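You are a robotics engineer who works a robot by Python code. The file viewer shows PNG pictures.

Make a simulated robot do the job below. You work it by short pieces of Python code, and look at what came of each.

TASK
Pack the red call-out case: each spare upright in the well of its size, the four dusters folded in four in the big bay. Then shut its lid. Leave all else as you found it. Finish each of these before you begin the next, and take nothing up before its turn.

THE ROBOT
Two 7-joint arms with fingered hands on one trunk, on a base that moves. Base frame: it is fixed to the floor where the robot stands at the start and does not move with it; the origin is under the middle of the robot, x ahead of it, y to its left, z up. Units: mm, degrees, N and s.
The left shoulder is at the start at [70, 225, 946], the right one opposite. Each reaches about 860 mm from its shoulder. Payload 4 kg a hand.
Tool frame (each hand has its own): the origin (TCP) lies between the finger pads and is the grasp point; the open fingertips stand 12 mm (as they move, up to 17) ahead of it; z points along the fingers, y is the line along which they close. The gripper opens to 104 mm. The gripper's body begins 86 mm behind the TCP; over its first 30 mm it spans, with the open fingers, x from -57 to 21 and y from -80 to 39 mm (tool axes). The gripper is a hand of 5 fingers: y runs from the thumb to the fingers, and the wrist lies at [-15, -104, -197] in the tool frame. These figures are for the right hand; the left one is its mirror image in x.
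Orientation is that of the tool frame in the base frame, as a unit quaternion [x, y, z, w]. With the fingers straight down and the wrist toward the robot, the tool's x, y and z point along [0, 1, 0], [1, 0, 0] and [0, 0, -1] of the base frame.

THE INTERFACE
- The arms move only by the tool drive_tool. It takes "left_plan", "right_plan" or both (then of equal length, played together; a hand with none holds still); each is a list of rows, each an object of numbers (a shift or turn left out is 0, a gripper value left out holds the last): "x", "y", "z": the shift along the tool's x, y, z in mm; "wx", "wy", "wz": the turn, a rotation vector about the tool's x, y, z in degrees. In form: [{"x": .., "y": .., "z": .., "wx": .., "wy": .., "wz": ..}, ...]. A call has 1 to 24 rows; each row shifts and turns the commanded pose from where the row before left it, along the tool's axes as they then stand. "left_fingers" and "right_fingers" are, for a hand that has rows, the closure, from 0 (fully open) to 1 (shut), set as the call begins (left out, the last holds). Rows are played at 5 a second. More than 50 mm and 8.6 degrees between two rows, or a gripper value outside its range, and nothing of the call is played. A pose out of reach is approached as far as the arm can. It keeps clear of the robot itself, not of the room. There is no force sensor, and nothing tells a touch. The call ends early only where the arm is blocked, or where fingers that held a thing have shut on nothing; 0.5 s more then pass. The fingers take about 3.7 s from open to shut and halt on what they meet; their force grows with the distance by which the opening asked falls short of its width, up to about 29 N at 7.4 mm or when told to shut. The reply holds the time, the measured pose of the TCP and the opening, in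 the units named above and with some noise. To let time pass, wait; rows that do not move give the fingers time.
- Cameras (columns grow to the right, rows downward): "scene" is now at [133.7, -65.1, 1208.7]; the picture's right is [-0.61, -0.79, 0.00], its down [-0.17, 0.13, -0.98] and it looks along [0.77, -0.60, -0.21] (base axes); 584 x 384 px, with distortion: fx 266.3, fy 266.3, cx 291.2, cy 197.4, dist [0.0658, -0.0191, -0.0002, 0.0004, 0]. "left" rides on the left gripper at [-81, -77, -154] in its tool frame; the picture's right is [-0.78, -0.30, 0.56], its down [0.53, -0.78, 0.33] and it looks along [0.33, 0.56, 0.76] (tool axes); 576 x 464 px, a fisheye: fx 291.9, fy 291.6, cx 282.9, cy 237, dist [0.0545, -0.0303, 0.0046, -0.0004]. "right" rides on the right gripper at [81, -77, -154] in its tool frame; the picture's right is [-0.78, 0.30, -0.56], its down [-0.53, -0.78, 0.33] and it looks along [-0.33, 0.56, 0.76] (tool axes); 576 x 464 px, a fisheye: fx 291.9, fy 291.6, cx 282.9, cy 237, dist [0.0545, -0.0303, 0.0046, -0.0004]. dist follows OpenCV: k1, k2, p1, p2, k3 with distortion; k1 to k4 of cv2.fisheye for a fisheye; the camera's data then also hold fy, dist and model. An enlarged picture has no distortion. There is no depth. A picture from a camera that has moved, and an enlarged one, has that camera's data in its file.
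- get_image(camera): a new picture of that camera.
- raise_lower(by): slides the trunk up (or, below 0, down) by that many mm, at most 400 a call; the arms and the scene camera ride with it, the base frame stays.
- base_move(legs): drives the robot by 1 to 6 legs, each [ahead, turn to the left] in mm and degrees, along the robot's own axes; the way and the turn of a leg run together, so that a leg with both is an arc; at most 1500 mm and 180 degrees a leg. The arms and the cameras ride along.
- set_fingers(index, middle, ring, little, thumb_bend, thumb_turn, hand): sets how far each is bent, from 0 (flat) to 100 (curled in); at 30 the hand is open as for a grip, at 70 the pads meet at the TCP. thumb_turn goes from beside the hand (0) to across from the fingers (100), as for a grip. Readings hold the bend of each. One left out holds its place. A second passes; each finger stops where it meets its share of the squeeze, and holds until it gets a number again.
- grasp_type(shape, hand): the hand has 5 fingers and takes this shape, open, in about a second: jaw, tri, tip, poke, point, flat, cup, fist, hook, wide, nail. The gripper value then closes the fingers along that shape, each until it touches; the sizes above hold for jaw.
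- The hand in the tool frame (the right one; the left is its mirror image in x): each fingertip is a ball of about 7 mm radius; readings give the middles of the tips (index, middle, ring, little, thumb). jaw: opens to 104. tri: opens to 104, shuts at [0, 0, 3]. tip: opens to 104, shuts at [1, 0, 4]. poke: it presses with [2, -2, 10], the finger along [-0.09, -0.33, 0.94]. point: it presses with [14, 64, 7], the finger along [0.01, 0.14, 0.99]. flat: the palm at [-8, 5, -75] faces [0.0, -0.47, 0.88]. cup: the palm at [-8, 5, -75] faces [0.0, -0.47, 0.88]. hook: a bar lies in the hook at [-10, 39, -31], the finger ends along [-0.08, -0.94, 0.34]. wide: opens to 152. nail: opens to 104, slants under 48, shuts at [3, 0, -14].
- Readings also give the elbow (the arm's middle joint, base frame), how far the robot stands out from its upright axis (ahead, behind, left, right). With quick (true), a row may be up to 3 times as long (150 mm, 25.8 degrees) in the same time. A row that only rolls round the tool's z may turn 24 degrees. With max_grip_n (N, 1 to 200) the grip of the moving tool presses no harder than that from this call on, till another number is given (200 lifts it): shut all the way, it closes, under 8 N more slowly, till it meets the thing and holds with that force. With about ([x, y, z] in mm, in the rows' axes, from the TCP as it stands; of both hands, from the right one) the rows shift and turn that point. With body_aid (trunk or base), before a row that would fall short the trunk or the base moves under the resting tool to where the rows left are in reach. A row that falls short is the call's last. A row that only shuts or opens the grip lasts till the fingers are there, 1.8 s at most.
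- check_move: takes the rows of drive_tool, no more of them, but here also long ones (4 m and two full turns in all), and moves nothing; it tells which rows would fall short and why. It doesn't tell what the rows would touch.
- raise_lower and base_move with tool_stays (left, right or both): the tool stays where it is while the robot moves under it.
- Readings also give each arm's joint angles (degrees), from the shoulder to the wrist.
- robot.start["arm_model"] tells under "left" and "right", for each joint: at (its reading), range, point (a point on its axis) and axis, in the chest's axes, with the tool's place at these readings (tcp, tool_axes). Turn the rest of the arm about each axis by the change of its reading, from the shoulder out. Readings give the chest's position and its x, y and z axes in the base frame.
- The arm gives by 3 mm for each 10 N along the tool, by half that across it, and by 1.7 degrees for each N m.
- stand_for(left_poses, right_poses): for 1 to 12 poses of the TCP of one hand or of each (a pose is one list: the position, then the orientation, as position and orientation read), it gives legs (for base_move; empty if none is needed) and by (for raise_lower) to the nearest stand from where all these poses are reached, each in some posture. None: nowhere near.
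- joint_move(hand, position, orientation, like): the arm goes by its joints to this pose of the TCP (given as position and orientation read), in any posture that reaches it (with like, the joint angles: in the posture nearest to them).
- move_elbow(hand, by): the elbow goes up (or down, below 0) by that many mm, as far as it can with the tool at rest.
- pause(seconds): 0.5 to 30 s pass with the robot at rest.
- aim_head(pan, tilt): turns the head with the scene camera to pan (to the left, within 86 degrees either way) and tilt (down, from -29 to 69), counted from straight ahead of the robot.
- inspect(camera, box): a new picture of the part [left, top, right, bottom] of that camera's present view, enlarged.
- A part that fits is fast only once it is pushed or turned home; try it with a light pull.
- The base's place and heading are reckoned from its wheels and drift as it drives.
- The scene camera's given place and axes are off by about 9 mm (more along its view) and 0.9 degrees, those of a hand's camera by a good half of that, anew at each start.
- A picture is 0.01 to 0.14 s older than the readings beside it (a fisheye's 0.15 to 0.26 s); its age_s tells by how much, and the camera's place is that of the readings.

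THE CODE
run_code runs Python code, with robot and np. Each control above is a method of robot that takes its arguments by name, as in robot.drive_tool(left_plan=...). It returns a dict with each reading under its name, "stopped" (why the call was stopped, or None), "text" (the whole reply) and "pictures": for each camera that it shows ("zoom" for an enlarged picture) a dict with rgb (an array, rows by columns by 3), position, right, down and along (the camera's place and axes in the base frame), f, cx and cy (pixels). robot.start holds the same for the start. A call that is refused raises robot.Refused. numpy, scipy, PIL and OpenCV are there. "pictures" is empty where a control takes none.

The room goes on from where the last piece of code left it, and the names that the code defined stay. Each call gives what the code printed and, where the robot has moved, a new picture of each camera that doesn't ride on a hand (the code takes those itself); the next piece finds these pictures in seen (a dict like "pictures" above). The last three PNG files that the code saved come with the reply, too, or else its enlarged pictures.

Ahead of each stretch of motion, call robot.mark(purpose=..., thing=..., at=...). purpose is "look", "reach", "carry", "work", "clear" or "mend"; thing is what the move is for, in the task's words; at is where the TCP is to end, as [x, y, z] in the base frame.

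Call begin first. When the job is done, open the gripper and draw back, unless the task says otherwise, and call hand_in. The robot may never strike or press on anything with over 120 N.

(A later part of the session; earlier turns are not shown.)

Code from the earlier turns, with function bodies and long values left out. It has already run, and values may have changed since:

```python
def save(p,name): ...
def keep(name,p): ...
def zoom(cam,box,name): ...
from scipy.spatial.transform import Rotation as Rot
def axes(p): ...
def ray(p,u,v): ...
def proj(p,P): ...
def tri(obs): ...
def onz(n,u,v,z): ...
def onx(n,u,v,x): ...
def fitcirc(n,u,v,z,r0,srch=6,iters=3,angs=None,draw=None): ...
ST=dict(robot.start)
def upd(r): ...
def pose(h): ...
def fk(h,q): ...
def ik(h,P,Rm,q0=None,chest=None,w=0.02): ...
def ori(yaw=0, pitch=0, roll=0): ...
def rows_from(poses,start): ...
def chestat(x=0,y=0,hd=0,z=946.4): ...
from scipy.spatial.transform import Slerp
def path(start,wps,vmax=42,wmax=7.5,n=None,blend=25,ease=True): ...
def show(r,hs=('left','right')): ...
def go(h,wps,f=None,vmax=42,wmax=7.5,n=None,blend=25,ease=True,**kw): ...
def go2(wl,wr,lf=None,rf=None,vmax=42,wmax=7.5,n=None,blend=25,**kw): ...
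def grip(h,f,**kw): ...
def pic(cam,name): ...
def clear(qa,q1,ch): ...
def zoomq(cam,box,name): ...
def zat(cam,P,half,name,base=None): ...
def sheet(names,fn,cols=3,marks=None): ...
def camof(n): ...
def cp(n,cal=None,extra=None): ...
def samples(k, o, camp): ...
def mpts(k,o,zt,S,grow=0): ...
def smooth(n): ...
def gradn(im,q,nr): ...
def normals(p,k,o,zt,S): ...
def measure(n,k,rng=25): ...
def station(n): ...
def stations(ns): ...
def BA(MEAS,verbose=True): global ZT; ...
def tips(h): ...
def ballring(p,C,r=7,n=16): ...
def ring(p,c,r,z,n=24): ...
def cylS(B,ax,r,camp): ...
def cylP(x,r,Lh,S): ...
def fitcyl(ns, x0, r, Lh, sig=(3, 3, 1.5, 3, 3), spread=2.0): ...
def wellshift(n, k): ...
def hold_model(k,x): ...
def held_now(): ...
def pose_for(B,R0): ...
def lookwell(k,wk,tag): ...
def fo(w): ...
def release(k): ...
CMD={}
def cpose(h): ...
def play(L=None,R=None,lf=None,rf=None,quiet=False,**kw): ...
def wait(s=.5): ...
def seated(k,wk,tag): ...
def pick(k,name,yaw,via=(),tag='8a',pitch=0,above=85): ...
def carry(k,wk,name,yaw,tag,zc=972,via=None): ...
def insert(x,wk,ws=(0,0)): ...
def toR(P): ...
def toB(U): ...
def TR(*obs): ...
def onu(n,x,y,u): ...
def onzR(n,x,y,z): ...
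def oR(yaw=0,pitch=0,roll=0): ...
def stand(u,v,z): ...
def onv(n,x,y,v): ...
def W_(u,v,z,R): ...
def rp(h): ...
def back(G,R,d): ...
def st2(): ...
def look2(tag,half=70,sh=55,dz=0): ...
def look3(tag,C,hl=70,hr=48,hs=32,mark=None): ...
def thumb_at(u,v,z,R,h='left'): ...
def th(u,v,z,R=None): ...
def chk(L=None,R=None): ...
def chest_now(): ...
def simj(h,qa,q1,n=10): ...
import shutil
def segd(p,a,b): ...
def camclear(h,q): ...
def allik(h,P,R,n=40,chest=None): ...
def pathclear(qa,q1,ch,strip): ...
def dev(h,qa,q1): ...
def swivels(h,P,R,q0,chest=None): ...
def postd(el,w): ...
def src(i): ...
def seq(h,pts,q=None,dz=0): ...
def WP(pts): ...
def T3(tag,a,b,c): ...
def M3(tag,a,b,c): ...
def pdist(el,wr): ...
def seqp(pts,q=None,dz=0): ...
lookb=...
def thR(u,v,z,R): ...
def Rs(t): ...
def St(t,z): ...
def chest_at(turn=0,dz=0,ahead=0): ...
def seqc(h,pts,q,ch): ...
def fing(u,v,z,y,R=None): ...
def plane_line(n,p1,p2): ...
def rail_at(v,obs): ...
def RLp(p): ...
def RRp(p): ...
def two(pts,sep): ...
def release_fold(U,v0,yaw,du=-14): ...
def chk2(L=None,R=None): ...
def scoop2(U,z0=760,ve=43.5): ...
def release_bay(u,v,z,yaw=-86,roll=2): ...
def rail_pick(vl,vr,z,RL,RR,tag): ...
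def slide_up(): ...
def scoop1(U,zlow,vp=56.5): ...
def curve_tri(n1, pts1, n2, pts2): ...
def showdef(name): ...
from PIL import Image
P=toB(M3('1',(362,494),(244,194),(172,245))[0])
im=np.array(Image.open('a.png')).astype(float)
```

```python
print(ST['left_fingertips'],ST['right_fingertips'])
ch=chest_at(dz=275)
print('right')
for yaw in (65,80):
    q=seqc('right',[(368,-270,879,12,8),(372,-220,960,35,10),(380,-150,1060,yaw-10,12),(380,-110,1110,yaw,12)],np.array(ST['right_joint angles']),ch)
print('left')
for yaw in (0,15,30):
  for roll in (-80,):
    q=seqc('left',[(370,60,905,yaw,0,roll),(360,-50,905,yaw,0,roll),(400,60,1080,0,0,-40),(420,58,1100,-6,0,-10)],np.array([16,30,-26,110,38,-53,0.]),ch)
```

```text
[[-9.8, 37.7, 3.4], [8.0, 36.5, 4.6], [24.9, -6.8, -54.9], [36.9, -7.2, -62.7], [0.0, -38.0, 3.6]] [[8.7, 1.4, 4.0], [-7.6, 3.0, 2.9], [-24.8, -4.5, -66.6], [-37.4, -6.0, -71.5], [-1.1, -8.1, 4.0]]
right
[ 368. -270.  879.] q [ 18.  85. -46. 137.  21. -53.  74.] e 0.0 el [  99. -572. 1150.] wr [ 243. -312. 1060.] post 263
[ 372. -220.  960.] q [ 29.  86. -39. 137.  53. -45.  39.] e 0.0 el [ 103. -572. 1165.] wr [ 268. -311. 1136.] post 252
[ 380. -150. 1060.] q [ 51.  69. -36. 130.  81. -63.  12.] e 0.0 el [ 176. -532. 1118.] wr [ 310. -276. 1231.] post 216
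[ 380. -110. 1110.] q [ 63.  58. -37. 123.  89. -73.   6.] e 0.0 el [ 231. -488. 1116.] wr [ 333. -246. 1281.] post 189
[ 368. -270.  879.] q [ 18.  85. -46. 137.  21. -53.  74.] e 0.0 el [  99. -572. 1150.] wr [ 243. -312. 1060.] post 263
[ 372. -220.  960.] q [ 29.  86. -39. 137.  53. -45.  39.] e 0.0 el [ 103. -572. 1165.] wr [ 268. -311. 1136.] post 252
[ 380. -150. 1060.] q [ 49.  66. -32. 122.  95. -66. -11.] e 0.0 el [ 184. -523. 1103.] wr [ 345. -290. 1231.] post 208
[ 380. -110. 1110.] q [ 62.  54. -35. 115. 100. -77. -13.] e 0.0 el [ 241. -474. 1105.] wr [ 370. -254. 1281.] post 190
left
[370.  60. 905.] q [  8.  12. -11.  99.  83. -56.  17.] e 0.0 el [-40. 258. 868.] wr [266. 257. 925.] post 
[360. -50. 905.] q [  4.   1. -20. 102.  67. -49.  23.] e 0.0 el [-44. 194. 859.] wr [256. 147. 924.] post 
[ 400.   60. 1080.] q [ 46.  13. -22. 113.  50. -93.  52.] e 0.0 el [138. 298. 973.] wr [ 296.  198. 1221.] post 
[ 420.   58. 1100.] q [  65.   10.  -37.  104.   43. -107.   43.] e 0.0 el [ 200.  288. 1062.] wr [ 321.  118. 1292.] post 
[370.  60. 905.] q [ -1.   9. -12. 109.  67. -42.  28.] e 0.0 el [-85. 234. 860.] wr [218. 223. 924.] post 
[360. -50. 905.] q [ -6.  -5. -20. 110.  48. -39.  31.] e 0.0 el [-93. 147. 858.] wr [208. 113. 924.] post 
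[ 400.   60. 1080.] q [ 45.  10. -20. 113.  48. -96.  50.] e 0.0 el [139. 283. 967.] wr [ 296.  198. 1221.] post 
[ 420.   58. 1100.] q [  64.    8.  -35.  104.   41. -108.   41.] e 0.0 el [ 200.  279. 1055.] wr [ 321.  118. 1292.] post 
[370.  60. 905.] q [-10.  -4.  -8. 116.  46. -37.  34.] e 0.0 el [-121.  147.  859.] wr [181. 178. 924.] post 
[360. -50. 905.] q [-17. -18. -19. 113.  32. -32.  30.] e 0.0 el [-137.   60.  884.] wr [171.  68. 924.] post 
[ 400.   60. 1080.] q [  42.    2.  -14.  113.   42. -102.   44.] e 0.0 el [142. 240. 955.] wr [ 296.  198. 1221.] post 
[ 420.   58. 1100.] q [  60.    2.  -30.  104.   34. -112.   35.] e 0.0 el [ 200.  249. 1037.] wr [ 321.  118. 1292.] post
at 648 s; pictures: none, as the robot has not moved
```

```python
qa=np.array(ST['left_joint angles'])
for tgt in [(385,90,915,-10,0,-78),(380,130,940,-10,0,-70),(370,150,960,-10,10,-55)]:
    P,R=W_(*tgt[:3],oR(*tgt[3:]))
    q1,e,el,wr=ik('left',P,R,np.array([16,24,-20,105,80,-55,15.]),chest=ch); print(tgt,q1.round(),e,dev('left',qa,q1))
    for t in np.linspace(0,1,8):
        p,Rm,pts=fk('left',qa+(q1-qa)*t); f=lambda x:toR(ch[1]@x+ch[0]).round()
        print('  tcp',f(p),'wr',f(pts[5]),'cam',f(p+Rm@[-81,-77,-154]))
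```

```text
(385, 90, 915, -10, 0, -78) [ 19.  19. -16.  88.  96. -63.  11.] 0.007002817893050182 (189, 3)
  tcp [399. 120. 874.] wr [ 253.  222. 1009.] cam [242. 117. 981.]
  tcp [407.  69. 947.] wr [ 265.  233. 1001.] cam [ 236.  128. 1005.]
  tcp [ 436.   91. 1023.] wr [276. 244. 992.] cam [ 253.  144. 1029.]
  tcp [ 480.  161. 1041.] wr [286. 255. 982.] cam [ 290.  169. 1048.]
  tcp [512. 215. 985.] wr [295. 267. 973.] cam [ 333.  199. 1048.]
  tcp [506. 206. 904.] wr [303. 279. 963.] cam [ 363.  216. 1029.]
  tcp [458. 144. 870.] wr [310. 290. 952.] cam [ 362.  219. 1016.]
  tcp [385.  90. 915.] wr [316. 301. 941.] cam [ 332.  235. 1026.]
(380, 130, 940, -10, 0, -70) [ 22.  26. -15.  94.  94. -66.  16.] 0.005083289601306366 (184, 0)
  tcp [399. 120. 874.] wr [ 253.  222. 1009.] cam [242. 117. 981.]
  tcp [407.  74. 953.] wr [ 263.  237. 1006.] cam [ 235.  132. 1009.]
  tcp [ 434.  100. 1035.] wr [ 273.  252. 1003.] cam [ 251.  152. 1038.]
  tcp [ 476.  174. 1063.] wr [ 282.  268. 1001.] cam [ 285.  180. 1064.]
  tcp [ 508.  236. 1018.] wr [291. 284. 999.] cam [ 327.  213. 1073.]
  tcp [506. 238. 943.] wr [298. 301. 997.] cam [ 357.  236. 1061.]
  tcp [459. 184. 905.] wr [305. 318. 995.] cam [ 356.  243. 1054.]
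  tcp [380. 130. 940.] wr [310. 336. 993.] cam [ 325.  259. 1069.]
(370, 150, 960, -10, 10, -55) [ 18.  32. -14. 110.  77. -60.  27.] 0.004013744170466942 (170, 0)
  tcp [399. 120. 874.] wr [ 253.  222. 1009.] cam [242. 117. 981.]
  tcp [400.  75. 956.] wr [ 255.  237. 1013.] cam [ 227.  132. 1013.]
  tcp [ 413.   92. 1045.] wr [ 258.  251. 1018.] cam [ 231.  149. 1045.]
  tcp [ 440.  155. 1094.] wr [ 259.  266. 1023.] cam [ 251.  173. 1078.]
  tcp [ 469.  218. 1080.] wr [ 261.  281. 1029.] cam [ 281.  201. 1100.]
  tcp [ 477.  238. 1021.] wr [ 261.  295. 1035.] cam [ 306.  223. 1103.]
  tcp [445. 205. 967.] wr [ 262.  310. 1042.] cam [ 309.  230. 1098.]
  tcp [370. 150. 960.] wr [ 262.  324. 1049.] cam [ 281.  234. 1106.]
at 648 s; pictures: none, as the robot has not moved
```

```python
r=upd(robot.raise_lower(by=275)); CMD.clear(); st2(); print(ST['chest position'])
w=WP([(375,-235,950,25,9),(390,-170,1050,45,10),(400,-130,1110,55,10)])
X=path(pose('right'),w,vmax=30,wmax=5)
ok,t=chk2(R=X); print(ok,t)
if ok and not r.get('stopped'):
    robot.mark(purpose='mend',thing='yellow duster',at=w[-1][0].round().tolist())
    play(R=X)
    P,R=W_(380,70,920,oR(-10,0,-78))
    q1,e,el,wr=ik('left',P,R,np.array([19,19,-16,88,96,-63,11.])); print(q1.round(),dev('left',ST['left_joint angles'],q1))
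    robot.mark(purpose='mend',thing='yellow duster',at=P.round().tolist())
    r=upd(robot.joint_move(hand='left',position=P.tolist(),orientation=R.as_quat().tolist(),like=q1.tolist())); CMD.clear(); show(r); st2()
    lookb('3',toB([360,-110,930]),hl=130,hr=110,hs=70,g=.8)
```

```text
left [398.9 120.1 873.6] w 58.8 [[-9.8, 37.7, 3.4], [8.0, 36.5, 4.6], [0.0, -38.0, 3.6]]
right [ 367.7 -270.1  878.7] w 0.0 [[8.7, 1.4, 4.0], [-7.6, 3.0, 2.9], [-1.1, -8.1, 4.0]]
[-101.0, -66.1, 1185.6]
True every row is in reach

right [414.5, -72.3, 1110.1] w 0.0 q [62.7, 57.3, -35.4, 122.5, 81.6, -78.6, 14.3] el [298.0, -449.0, 1114.0]
[ 18.  18. -17.  92.  94. -61.  14.] (186, 0)
left [366.8, 122.3, 920.0] w 58.8 q [18.2, 17.9, -17.0, 91.6, 93.1, -61.4, 14.1] el [-36.0, 299.0, 892.0]
right [414.3, -72.6, 1110.6] w 0.0 q [62.6, 57.3, -35.2, 122.4, 82.0, -78.5, 13.8] el [298.0, -449.0, 1114.0]
left [380.3  70.1 920. ] w 58.8 [[-9.8, 37.7, 3.4], [8.0, 36.5, 4.6], [0.0, -38.0, 3.6]]
right [ 400.2 -129.6 1110.6] w 0.0 [[8.7, 1.4, 4.0], [-7.6, 3.0, 2.9], [-1.1, -8.1, 4.0]]
at 661 s; pictures: scene, a.png
```

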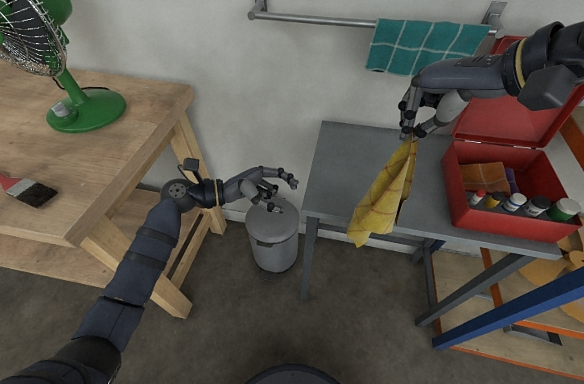

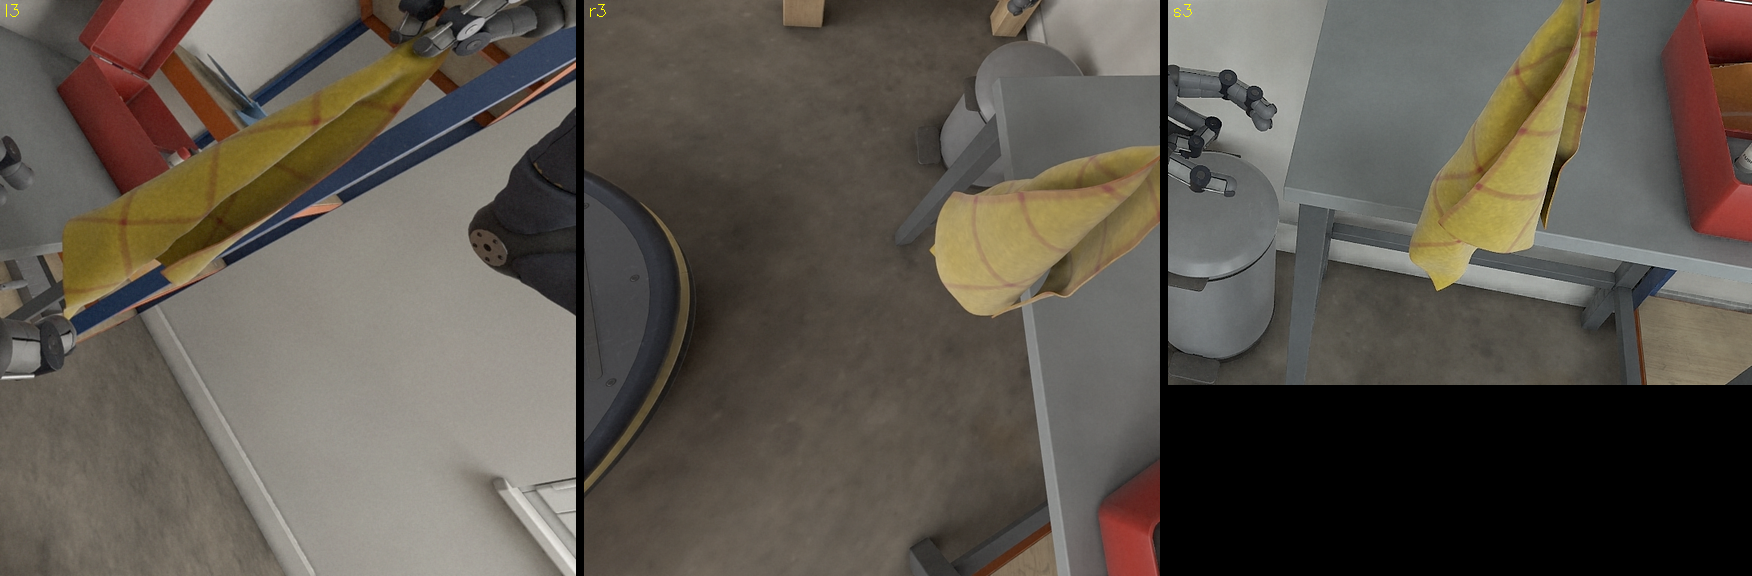

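```python
B=M3('3',(159,260),(954-584,192),(1440-1168,219)); print(B)
lookb('4',toB(np.array(B[0])+[0,-10,15]),hl=55,hr=60,hs=26,g=.75)
```

```text
([359.0, -92.0, 900.0], [5.1, 2.9, 2.3])
at 661 s; pictures: a.png
```

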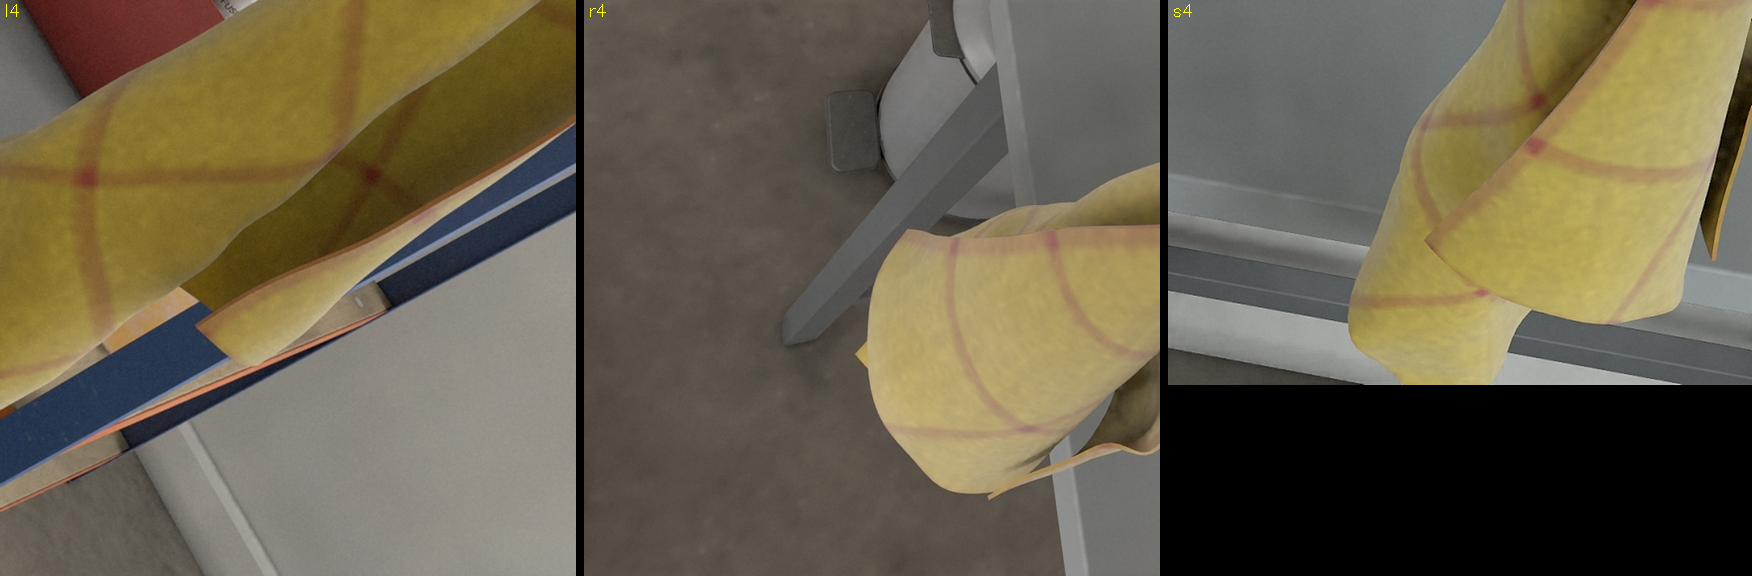

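```python
print('B',M3('4',(197,325),(908-584,231),(1425-1168,239)))
print('hem stripe1',M3('4',(435,211),(954-584,246),(1534-1168,146)))
print('BC edge',curve_tri('s4',[(280,266),(310,287),(360,309),(440,322)],'r4',[(324,231),(305,260),(290,300),(283,345),(288,390),(305,428),(340,470),(380,492)]))
print('main cross upper',M3('4',(345,160),(1010-584,236),(1538-1168,102)))
print('main cross lower',M3('4',(88,177),None,(1425-1168,125)), M3('4',(100,345),None,(1481-1168,292)))
print('main sil near',[onv('l4',x,y,-100) for x,y in[(180,287),(240,232),(345,155)]],[onv('l4',x,y,-75) for x,y in[(180,287),(240,232),(345,155)]])
print('flap sil',[onv('l4',x,y,-125) for x,y in[(245,366),(330,305),(380,265)]])
print(toR(cp('l4')['position']))
```

```text
B ([356.0, -91.0, 898.0], [0.5, 0.8, 1.1])
hem stripe1 ([353.0, -109.0, 957.0], [1.1, 1.2, 1.9])
BC edge [([352.0, -98.0, 891.0], 0.1), ([348.0, -108.0, 889.0], 0.0), ([345.0, -122.0, 887.0], 0.2), ([350.0, -147.0, 880.0], 0.1)]
main cross upper ([372.0, -109.0, 948.0], [0.9, 1.3, 1.1])
main cross lower ([400.0, -88.0, 895.0], [0.9, 0.9]) ([366.0, -114.0, 860.0], [0.4, 0.4])
main sil near [array([ 366.8, -100. ,  896.5]), array([ 370.6, -100. ,  918.2]), array([ 373.1, -100. ,  950.8])] [array([363.8, -75. , 907.4]), array([367.4, -75. , 927.4]), array([369.7, -75. , 957.4])]
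flap sil [array([ 343.8, -125. ,  889.7]), array([ 346.9, -125. ,  918.7]), array([ 349.4, -125. ,  935.3])]
[ 329.81  217.63 1035.11]
at 661 s; pictures: none, as the robot has not moved
```

```python
RM=oR(-14,0,-76)
def lf_(u,v,z,y=22,R=None):
    R=R or RM; return (toB([u,v,z])-R.apply([0,y,4]),R)
w=[lf_(398,-10,932),lf_(380,-78,922)]
X=path(pose('left'),w,vmax=22)
ok,t=chk2(L=X+[lf_(359,-116,914.5)]); print(ok,t)
if ok:
    robot.mark(purpose='mend',thing='yellow duster',at=lf_(359,-116,914.5)[0].round().tolist())
    play(L=X,lf=fo(28)); st2(); print([toR(t).round() for t in tips('left')])
    lookb('5',toB([360,-105,915]),hl=75,hr=60,hs=26,g=.75)
```

```text
True every row is in reach

left [365.4, -17.6, 923.1] w 25.7 q [20.6, 12.2, -34.8, 96.4, 81.1, -48.9, 24.8] el [-10.0, 268.0, 888.0]
left [359.4 -68.3 923.1] w 25.7 [[-8.6, 20.9, 5.6], [9.5, 21.1, 3.9], [-0.3, -22.1, 2.8]]
right [ 400.2 -129.4 1110.6] w 0.0 [[8.7, 1.4, 4.0], [-7.6, 3.0, 2.9], [-1.1, -8.1, 4.0]]
[array([378., -81., 930.]), array([379., -75., 913.]), array([367.,  -9., 912.]), array([368.,   0., 903.]), array([337., -66., 923.])]
at 663 s; pictures: scene, a.png
```

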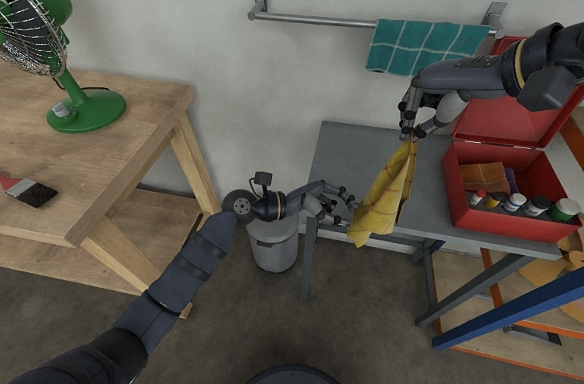

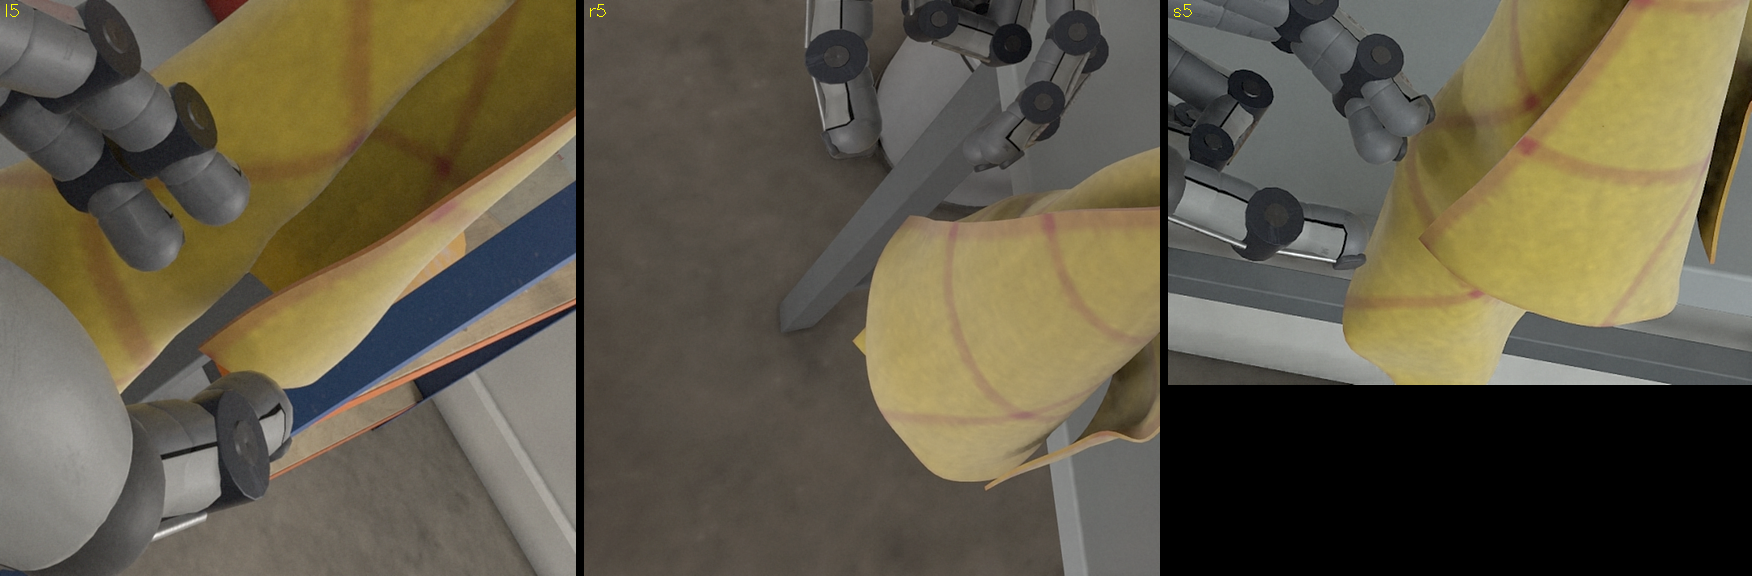

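```python
w=[lf_(369,-97,918),lf_(360,-117,914.5)]
X=path(pose('left'),w,vmax=9,blend=6)
play(L=X)
lookb('6',toB([355,-108,915]),hl=70,hr=50,hs=22,g=.75); shutil.copy('a.png','b.png')
print([toR(t).round() for t in tips('left')])
print('B',[proj(cp(n+'6'),toB([356,-91,898])).round() for n in 'lrs'])
```

```text
left [351.3, -59.0, 916.0] w 25.7 q [20.0, 11.8, -41.6, 98.4, 76.6, -42.6, 29.1] el [-13.0, 263.0, 885.0]
[array([ 358., -120.,  923.]), array([ 360., -114.,  906.]), array([347., -48., 905.]), array([349., -39., 896.]), array([ 318., -105.,  916.])]
B [array([[168., 358.]]), array([[331., 202.]]), array([[236., 231.]])]
at 666 s; pictures: scene, a.png, b.png
```

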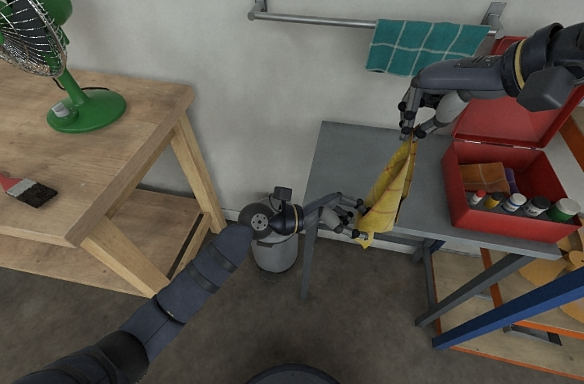

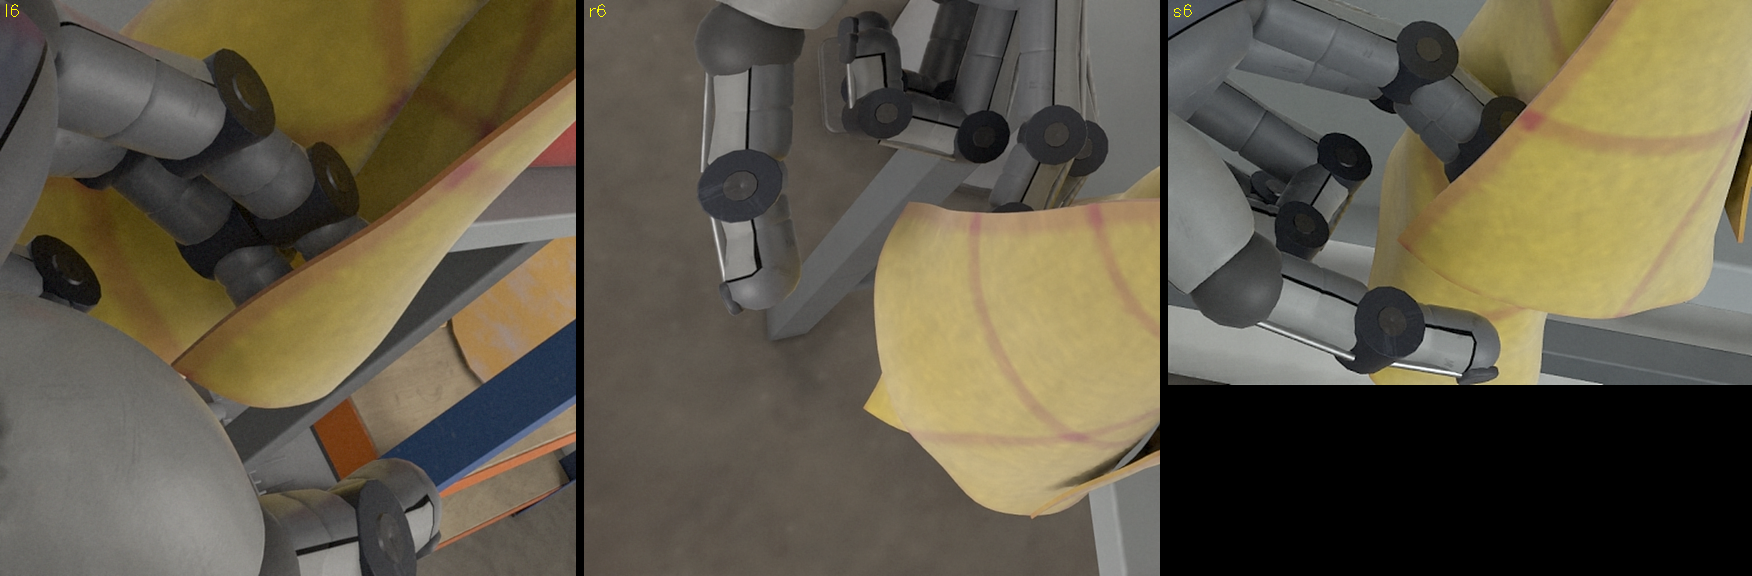

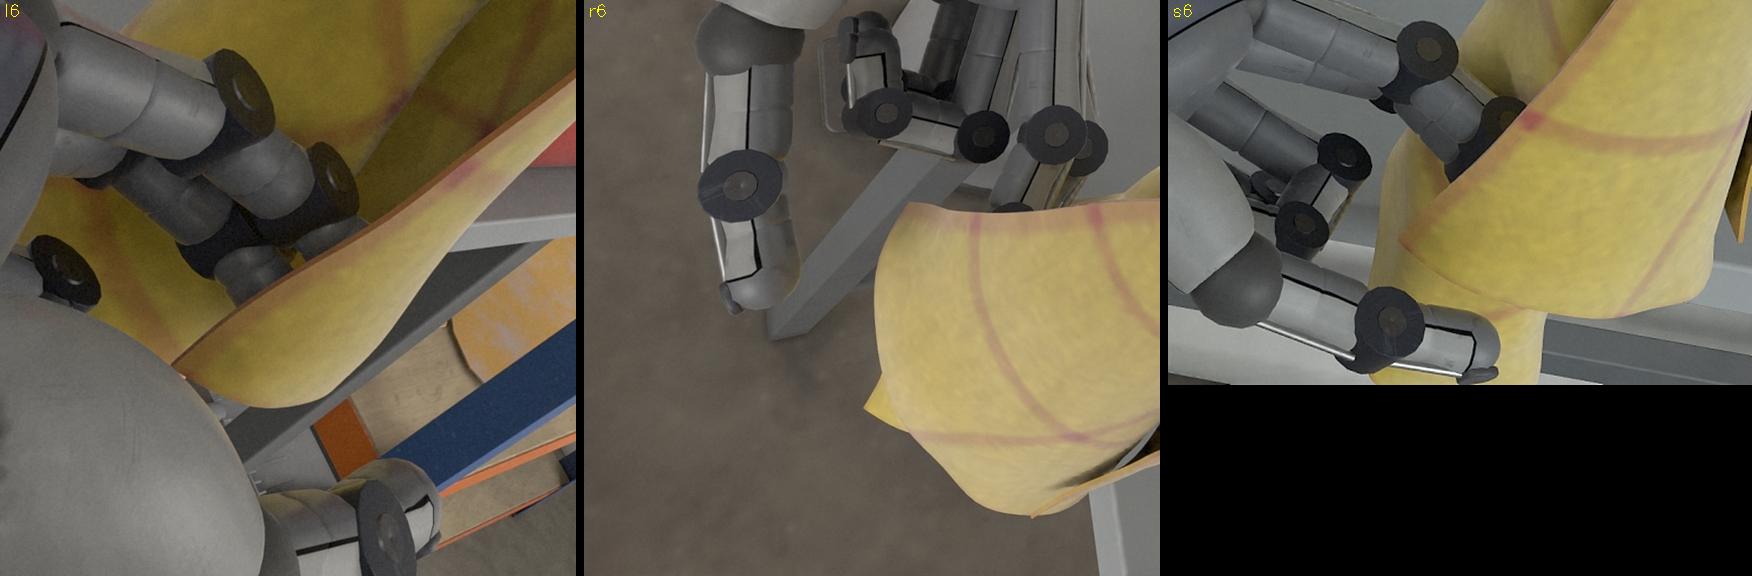

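```python
X=[lf_(360,-117,914.5,y) for y in (21,18.5,16,13.5,11,10,10,10)]
play(L=X,lf=1,max_grip_n=8); wait(); st2()
lookb('7',toB([352,-108,915]),hl=70,hr=50,hs=22,g=.75)
```

```text
left [363.6, -60.5, 916.0] w 0.0 q [23.6, 12.6, -44.7, 95.8, 79.2, -39.8, 29.1] el [2.0, 273.0, 894.0]
left [ 351.4 -110.5  915.9] w 0.0 [[-9.7, 2.7, 4.0], [9.3, 5.4, 5.1], [1.3, -6.5, 4.0]]
right [ 400.2 -129.7 1110.5] w 0.0 [[8.7, 1.4, 4.0], [-7.6, 3.0, 2.9], [-1.1, -8.1, 4.0]]
at 669 s; pictures: scene, a.png
```

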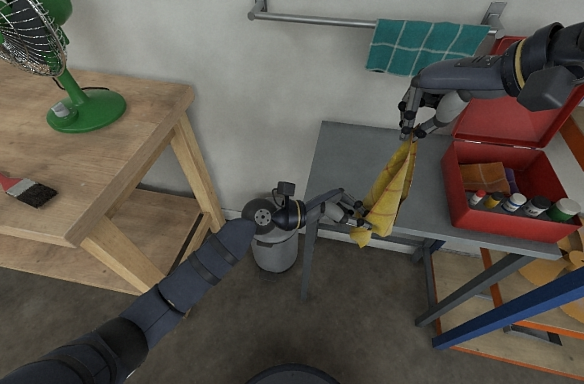

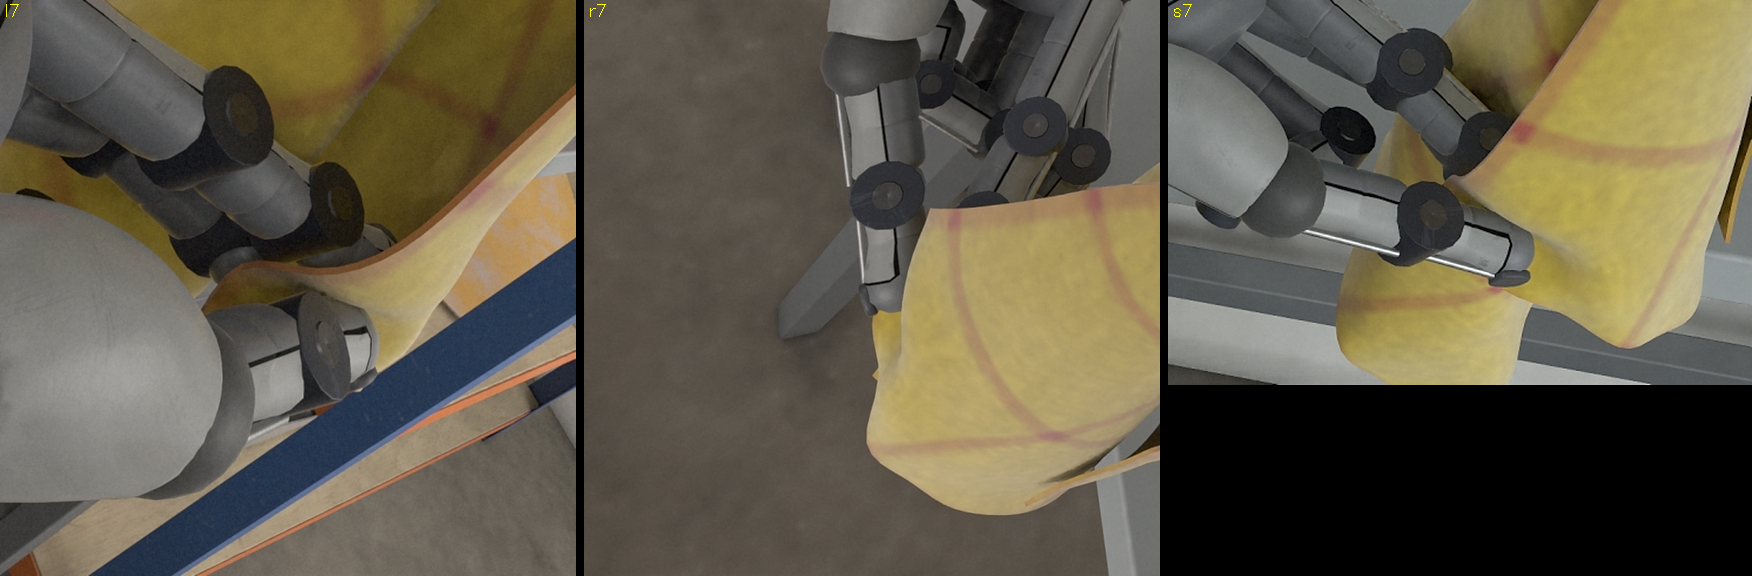

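```python
pl,Rl=pose('left');pr,Rr=pose('right'); a=toR(pl);b=toR(pr); d0=(a-b)/np.linalg.norm(a-b); r0=np.linalg.norm(a-b)
d1=np.array([0,1.,0]); om=np.arccos(d0@d1)
sl=Slerp([0,1],Rot.concatenate([Rl,oR(-4,6,-6)])); sr=Slerp([0,1],Rot.concatenate([Rr,oR(4,6,6)]))
N=20; XL=[];XR=[]
for i in range(1,N+1):
    s=i/N; t=s*s*(3-2*s)*.6+s*.4
    d=(np.sin((1-t)*om)*d0+np.sin(t*om)*d1)/np.sin(om); rad=np.interp(t,[0,.2,.8,1],[r0,192,190,195])
    pb=b+(np.array([455,-139.5,1065])-b)*np.array([t**2.5,t,t**2])
    XR.append((toB(pb),sr(t))); XL.append((toB(pb+d*rad),sl(t)))
q=seq('left',XL[::4]+XL[-1:]);q=seq('right',XR[::4]+XR[-1:])
ok,t=chk2(XL,XR);print(ok,t)
if ok:
    robot.mark(purpose='mend',thing='yellow duster',at=XL[-1][0].round().tolist())
    play(L=XL,R=XR); wait(1); st2(); lookb('8',toB([455,-42,960]),hl=170,hr=170,hs=70,g=.8)
```

```text
[ 352. -104.  918.] q [ 24.  14. -45.  97.  77. -40.  31.] e 0.0 el [ 41. 276. 896.] wr [296. 109. 956.]
[358. -60. 936.] q [ 28.  19. -43. 106.  64. -49.  43.] e 0.0 el [ 51. 310. 914.] wr [ 291.  139. 1013.]
[373.  -5. 965.] q [ 37.  24. -42. 112.  55. -63.  52.] e 0.0 el [ 81. 342. 950.] wr [ 290.  160. 1090.]
[ 402.   34. 1007.] q [ 51.  23. -45. 112.  49. -79.  54.] e 0.0 el [ 131.  351. 1004.] wr [ 300.  150. 1170.]
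[ 436.   52. 1047.] q [ 64.  19. -50. 107.  44. -89.  52.] e 0.0 el [ 176.  336. 1057.] wr [ 320.  118. 1226.]
[ 455.   55. 1065.] q [ 69.  16. -53. 102.  41. -92.  50.] e 0.0 el [ 194.  322. 1084.] wr [ 333.   98. 1248.]
[ 400. -130. 1110.] q [ 63.  57. -35. 123.  81. -79.  15.] e 0.0 el [ 232. -487. 1114.] wr [ 332. -249. 1287.]
[ 401. -132. 1109.] q [ 63.  57. -36. 125.  75. -81.  26.] e 0.0 el [ 233. -486. 1115.] wr [ 319. -241. 1286.]
[ 407. -134. 1102.] q [ 64.  56. -38. 128.  67. -86.  40.] e 0.0 el [ 239. -480. 1114.] wr [ 308. -227. 1280.]
[ 422. -136. 1089.] q [ 64.  53. -41. 128.  58. -92.  52.] e 0.0 el [ 249. -467. 1108.] wr [ 310. -208. 1268.]
[ 443. -139. 1073.] q [ 64.  50. -44. 125.  51. -96.  61.] e 0.0 el [ 258. -453. 1101.] wr [ 323. -191. 1255.]
[ 455. -140. 1065.] q [ 64.  48. -46. 123.  48. -98.  64.] e 0.0 el [ 263. -445. 1097.] wr [ 333. -182. 1248.]
True every row is in reach

left [442.6, 117.6, 1065.6] w 0.0 q [69.9, 16.8, -53.8, 102.4, 41.6, -92.0, 50.7] el [147.0, 349.0, 1087.0]
right [470.2, -75.0, 1065.1] w 0.0 q [64.8, 49.1, -46.8, 123.0, 48.2, -97.0, 64.8] el [322.0, -407.0, 1101.0]
left [ 454.5   55.2 1065.4] w 0.0 [[-9.7, 2.7, 4.0], [8.5, 5.2, 4.6], [0.8, -5.7, 3.9]]
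right [ 455.4 -139.8 1064.9] w 0.0 [[8.7, 1.4, 4.0], [-7.6, 3.0, 2.9], [-1.1, -8.1, 4.0]]
at 675 s; pictures: scene, a.png
```

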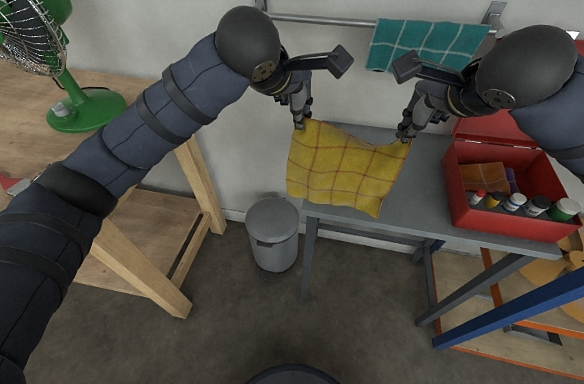

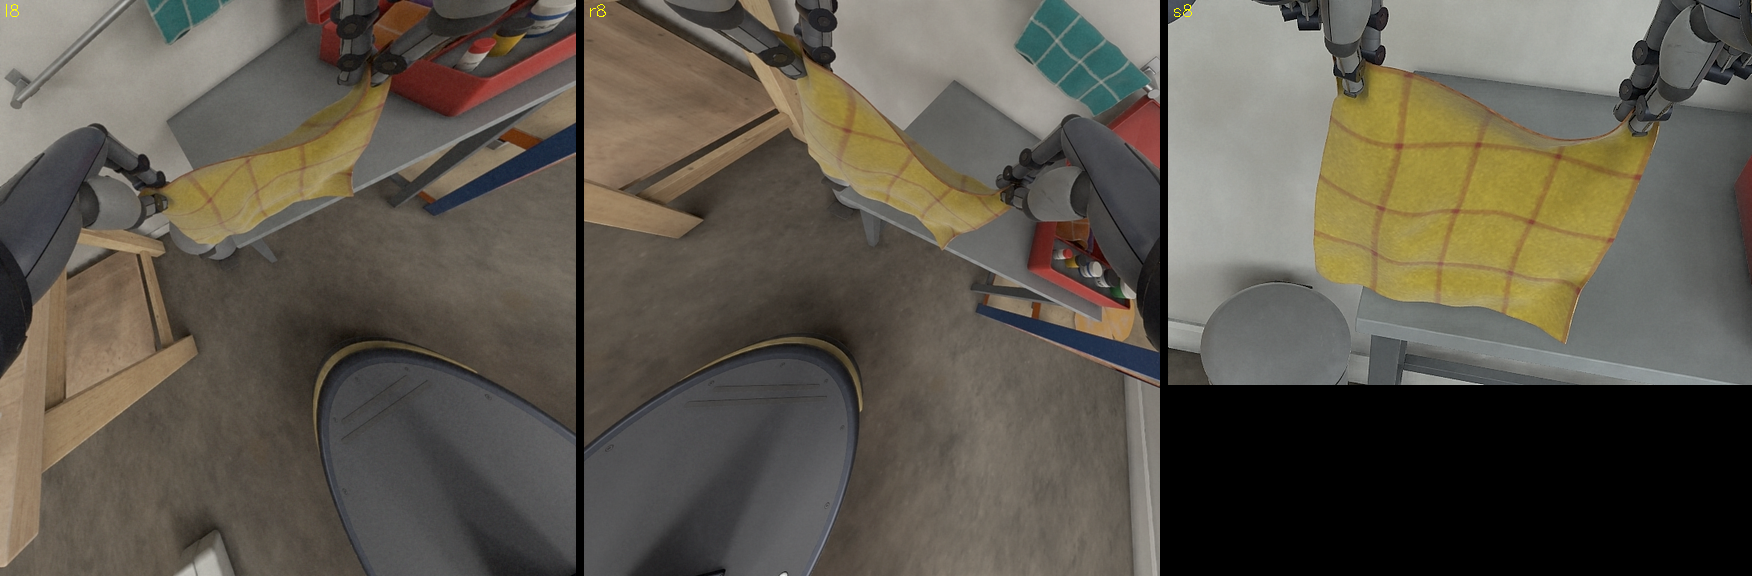

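```python
pl=pose('left')[0];pr=pose('right')[0]
zat('right',pl-[0,0,10],45,'r9');zat('left',pr-[0,0,10],45,'l9');zat('scene',pl-[0,0,10],22,'s9');zat('scene',pr-[0,0,10],22,'s10');zat('left',pl,60,'l10');zat('right',pr,60,'r10')
sheet(['r9','s9','l10','l9','s10','r10'],'a.png',3)
im=np.array(Image.open('a.png')).astype(float); Image.fromarray((255*(im/255)**.75).astype('uint8')).save('a.png')
print('D (bottom right)',M3('8',(353,196),(945-584,249),(1566-1168,344)))
print('bottom left',M3('8',(190,242),None,(1322-1168,278)))
print('table corner front',M3('8',(236,240),(848-584,203),(1357-1168,321)),'back',M3('8',(167,122),(953-584,81),(1420-1168,70)))
```

```text
D (bottom right) ([422.0, -150.0, 828.0], [2.3, 2.7, 1.2])
bottom left ([465.0, 100.0, 820.0], [17.4, 17.4])
table corner front ([440.0, 39.0, 777.0], [6.7, 11.6, 6.3]) back ([796.0, 37.0, 825.0], [3.2, 1.1, 2.2])
at 675 s; pictures: a.png
```

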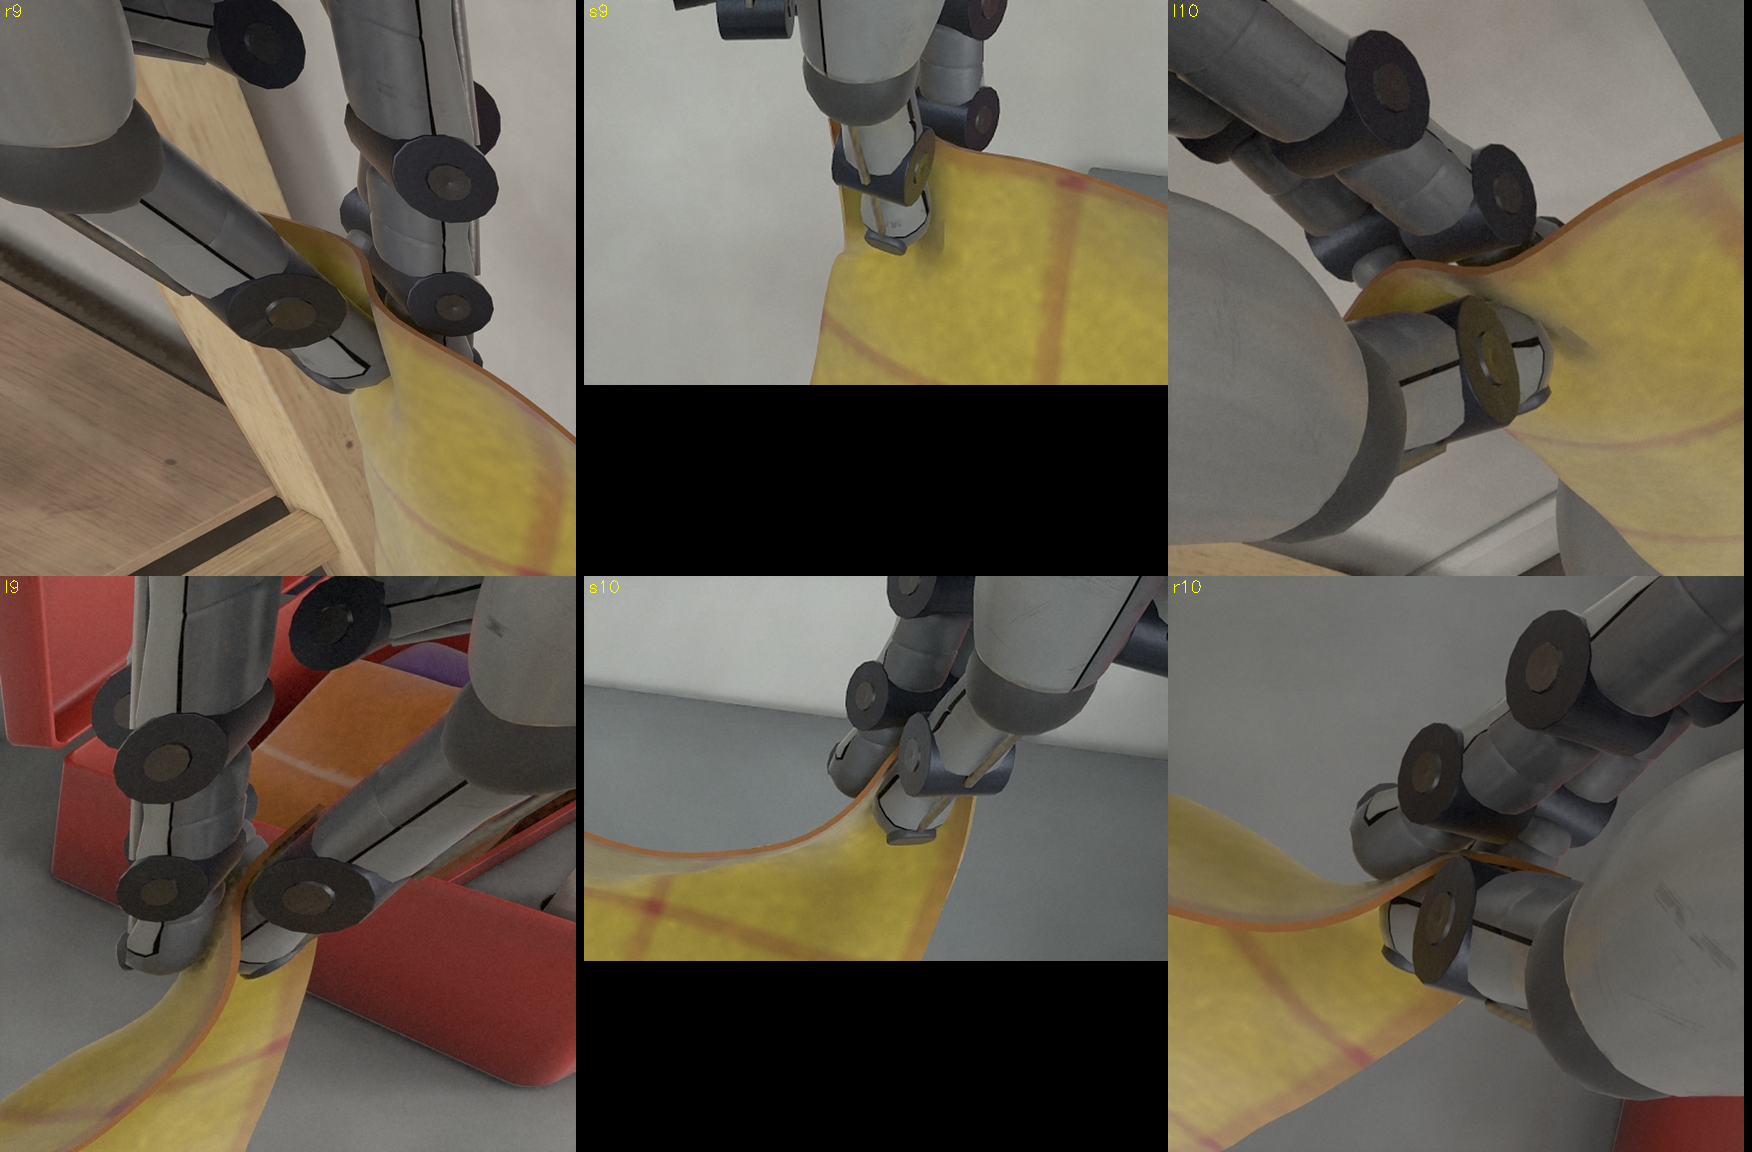

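```python
zat('scene',toB([437,43,797]),25,'sc');zat('right',toB([437,43,797]),40,'rc');zat('left',toB([437,43,797]),40,'lc')
zat('scene',toB([835,43,797]),25,'sd');zat('right',toB([835,43,797]),40,'rd');zat('left',toB([835,43,797]),40,'ld')
edge=[toB([u,43.5,797.5]) for u in np.arange(437,836,20)]+[toB([835,43.5,797.5])]+[toB([437,v,797.5]) for v in np.arange(43.5,-300,-20)]
mk={n:[proj(cp(n),edge)] for n in('sc','rc','lc','sd','rd','ld')}
sheet(['lc','rc','sc','ld','rd','sd'],'a.png',3,mk)
```

```text
at 675 s; pictures: a.png
```

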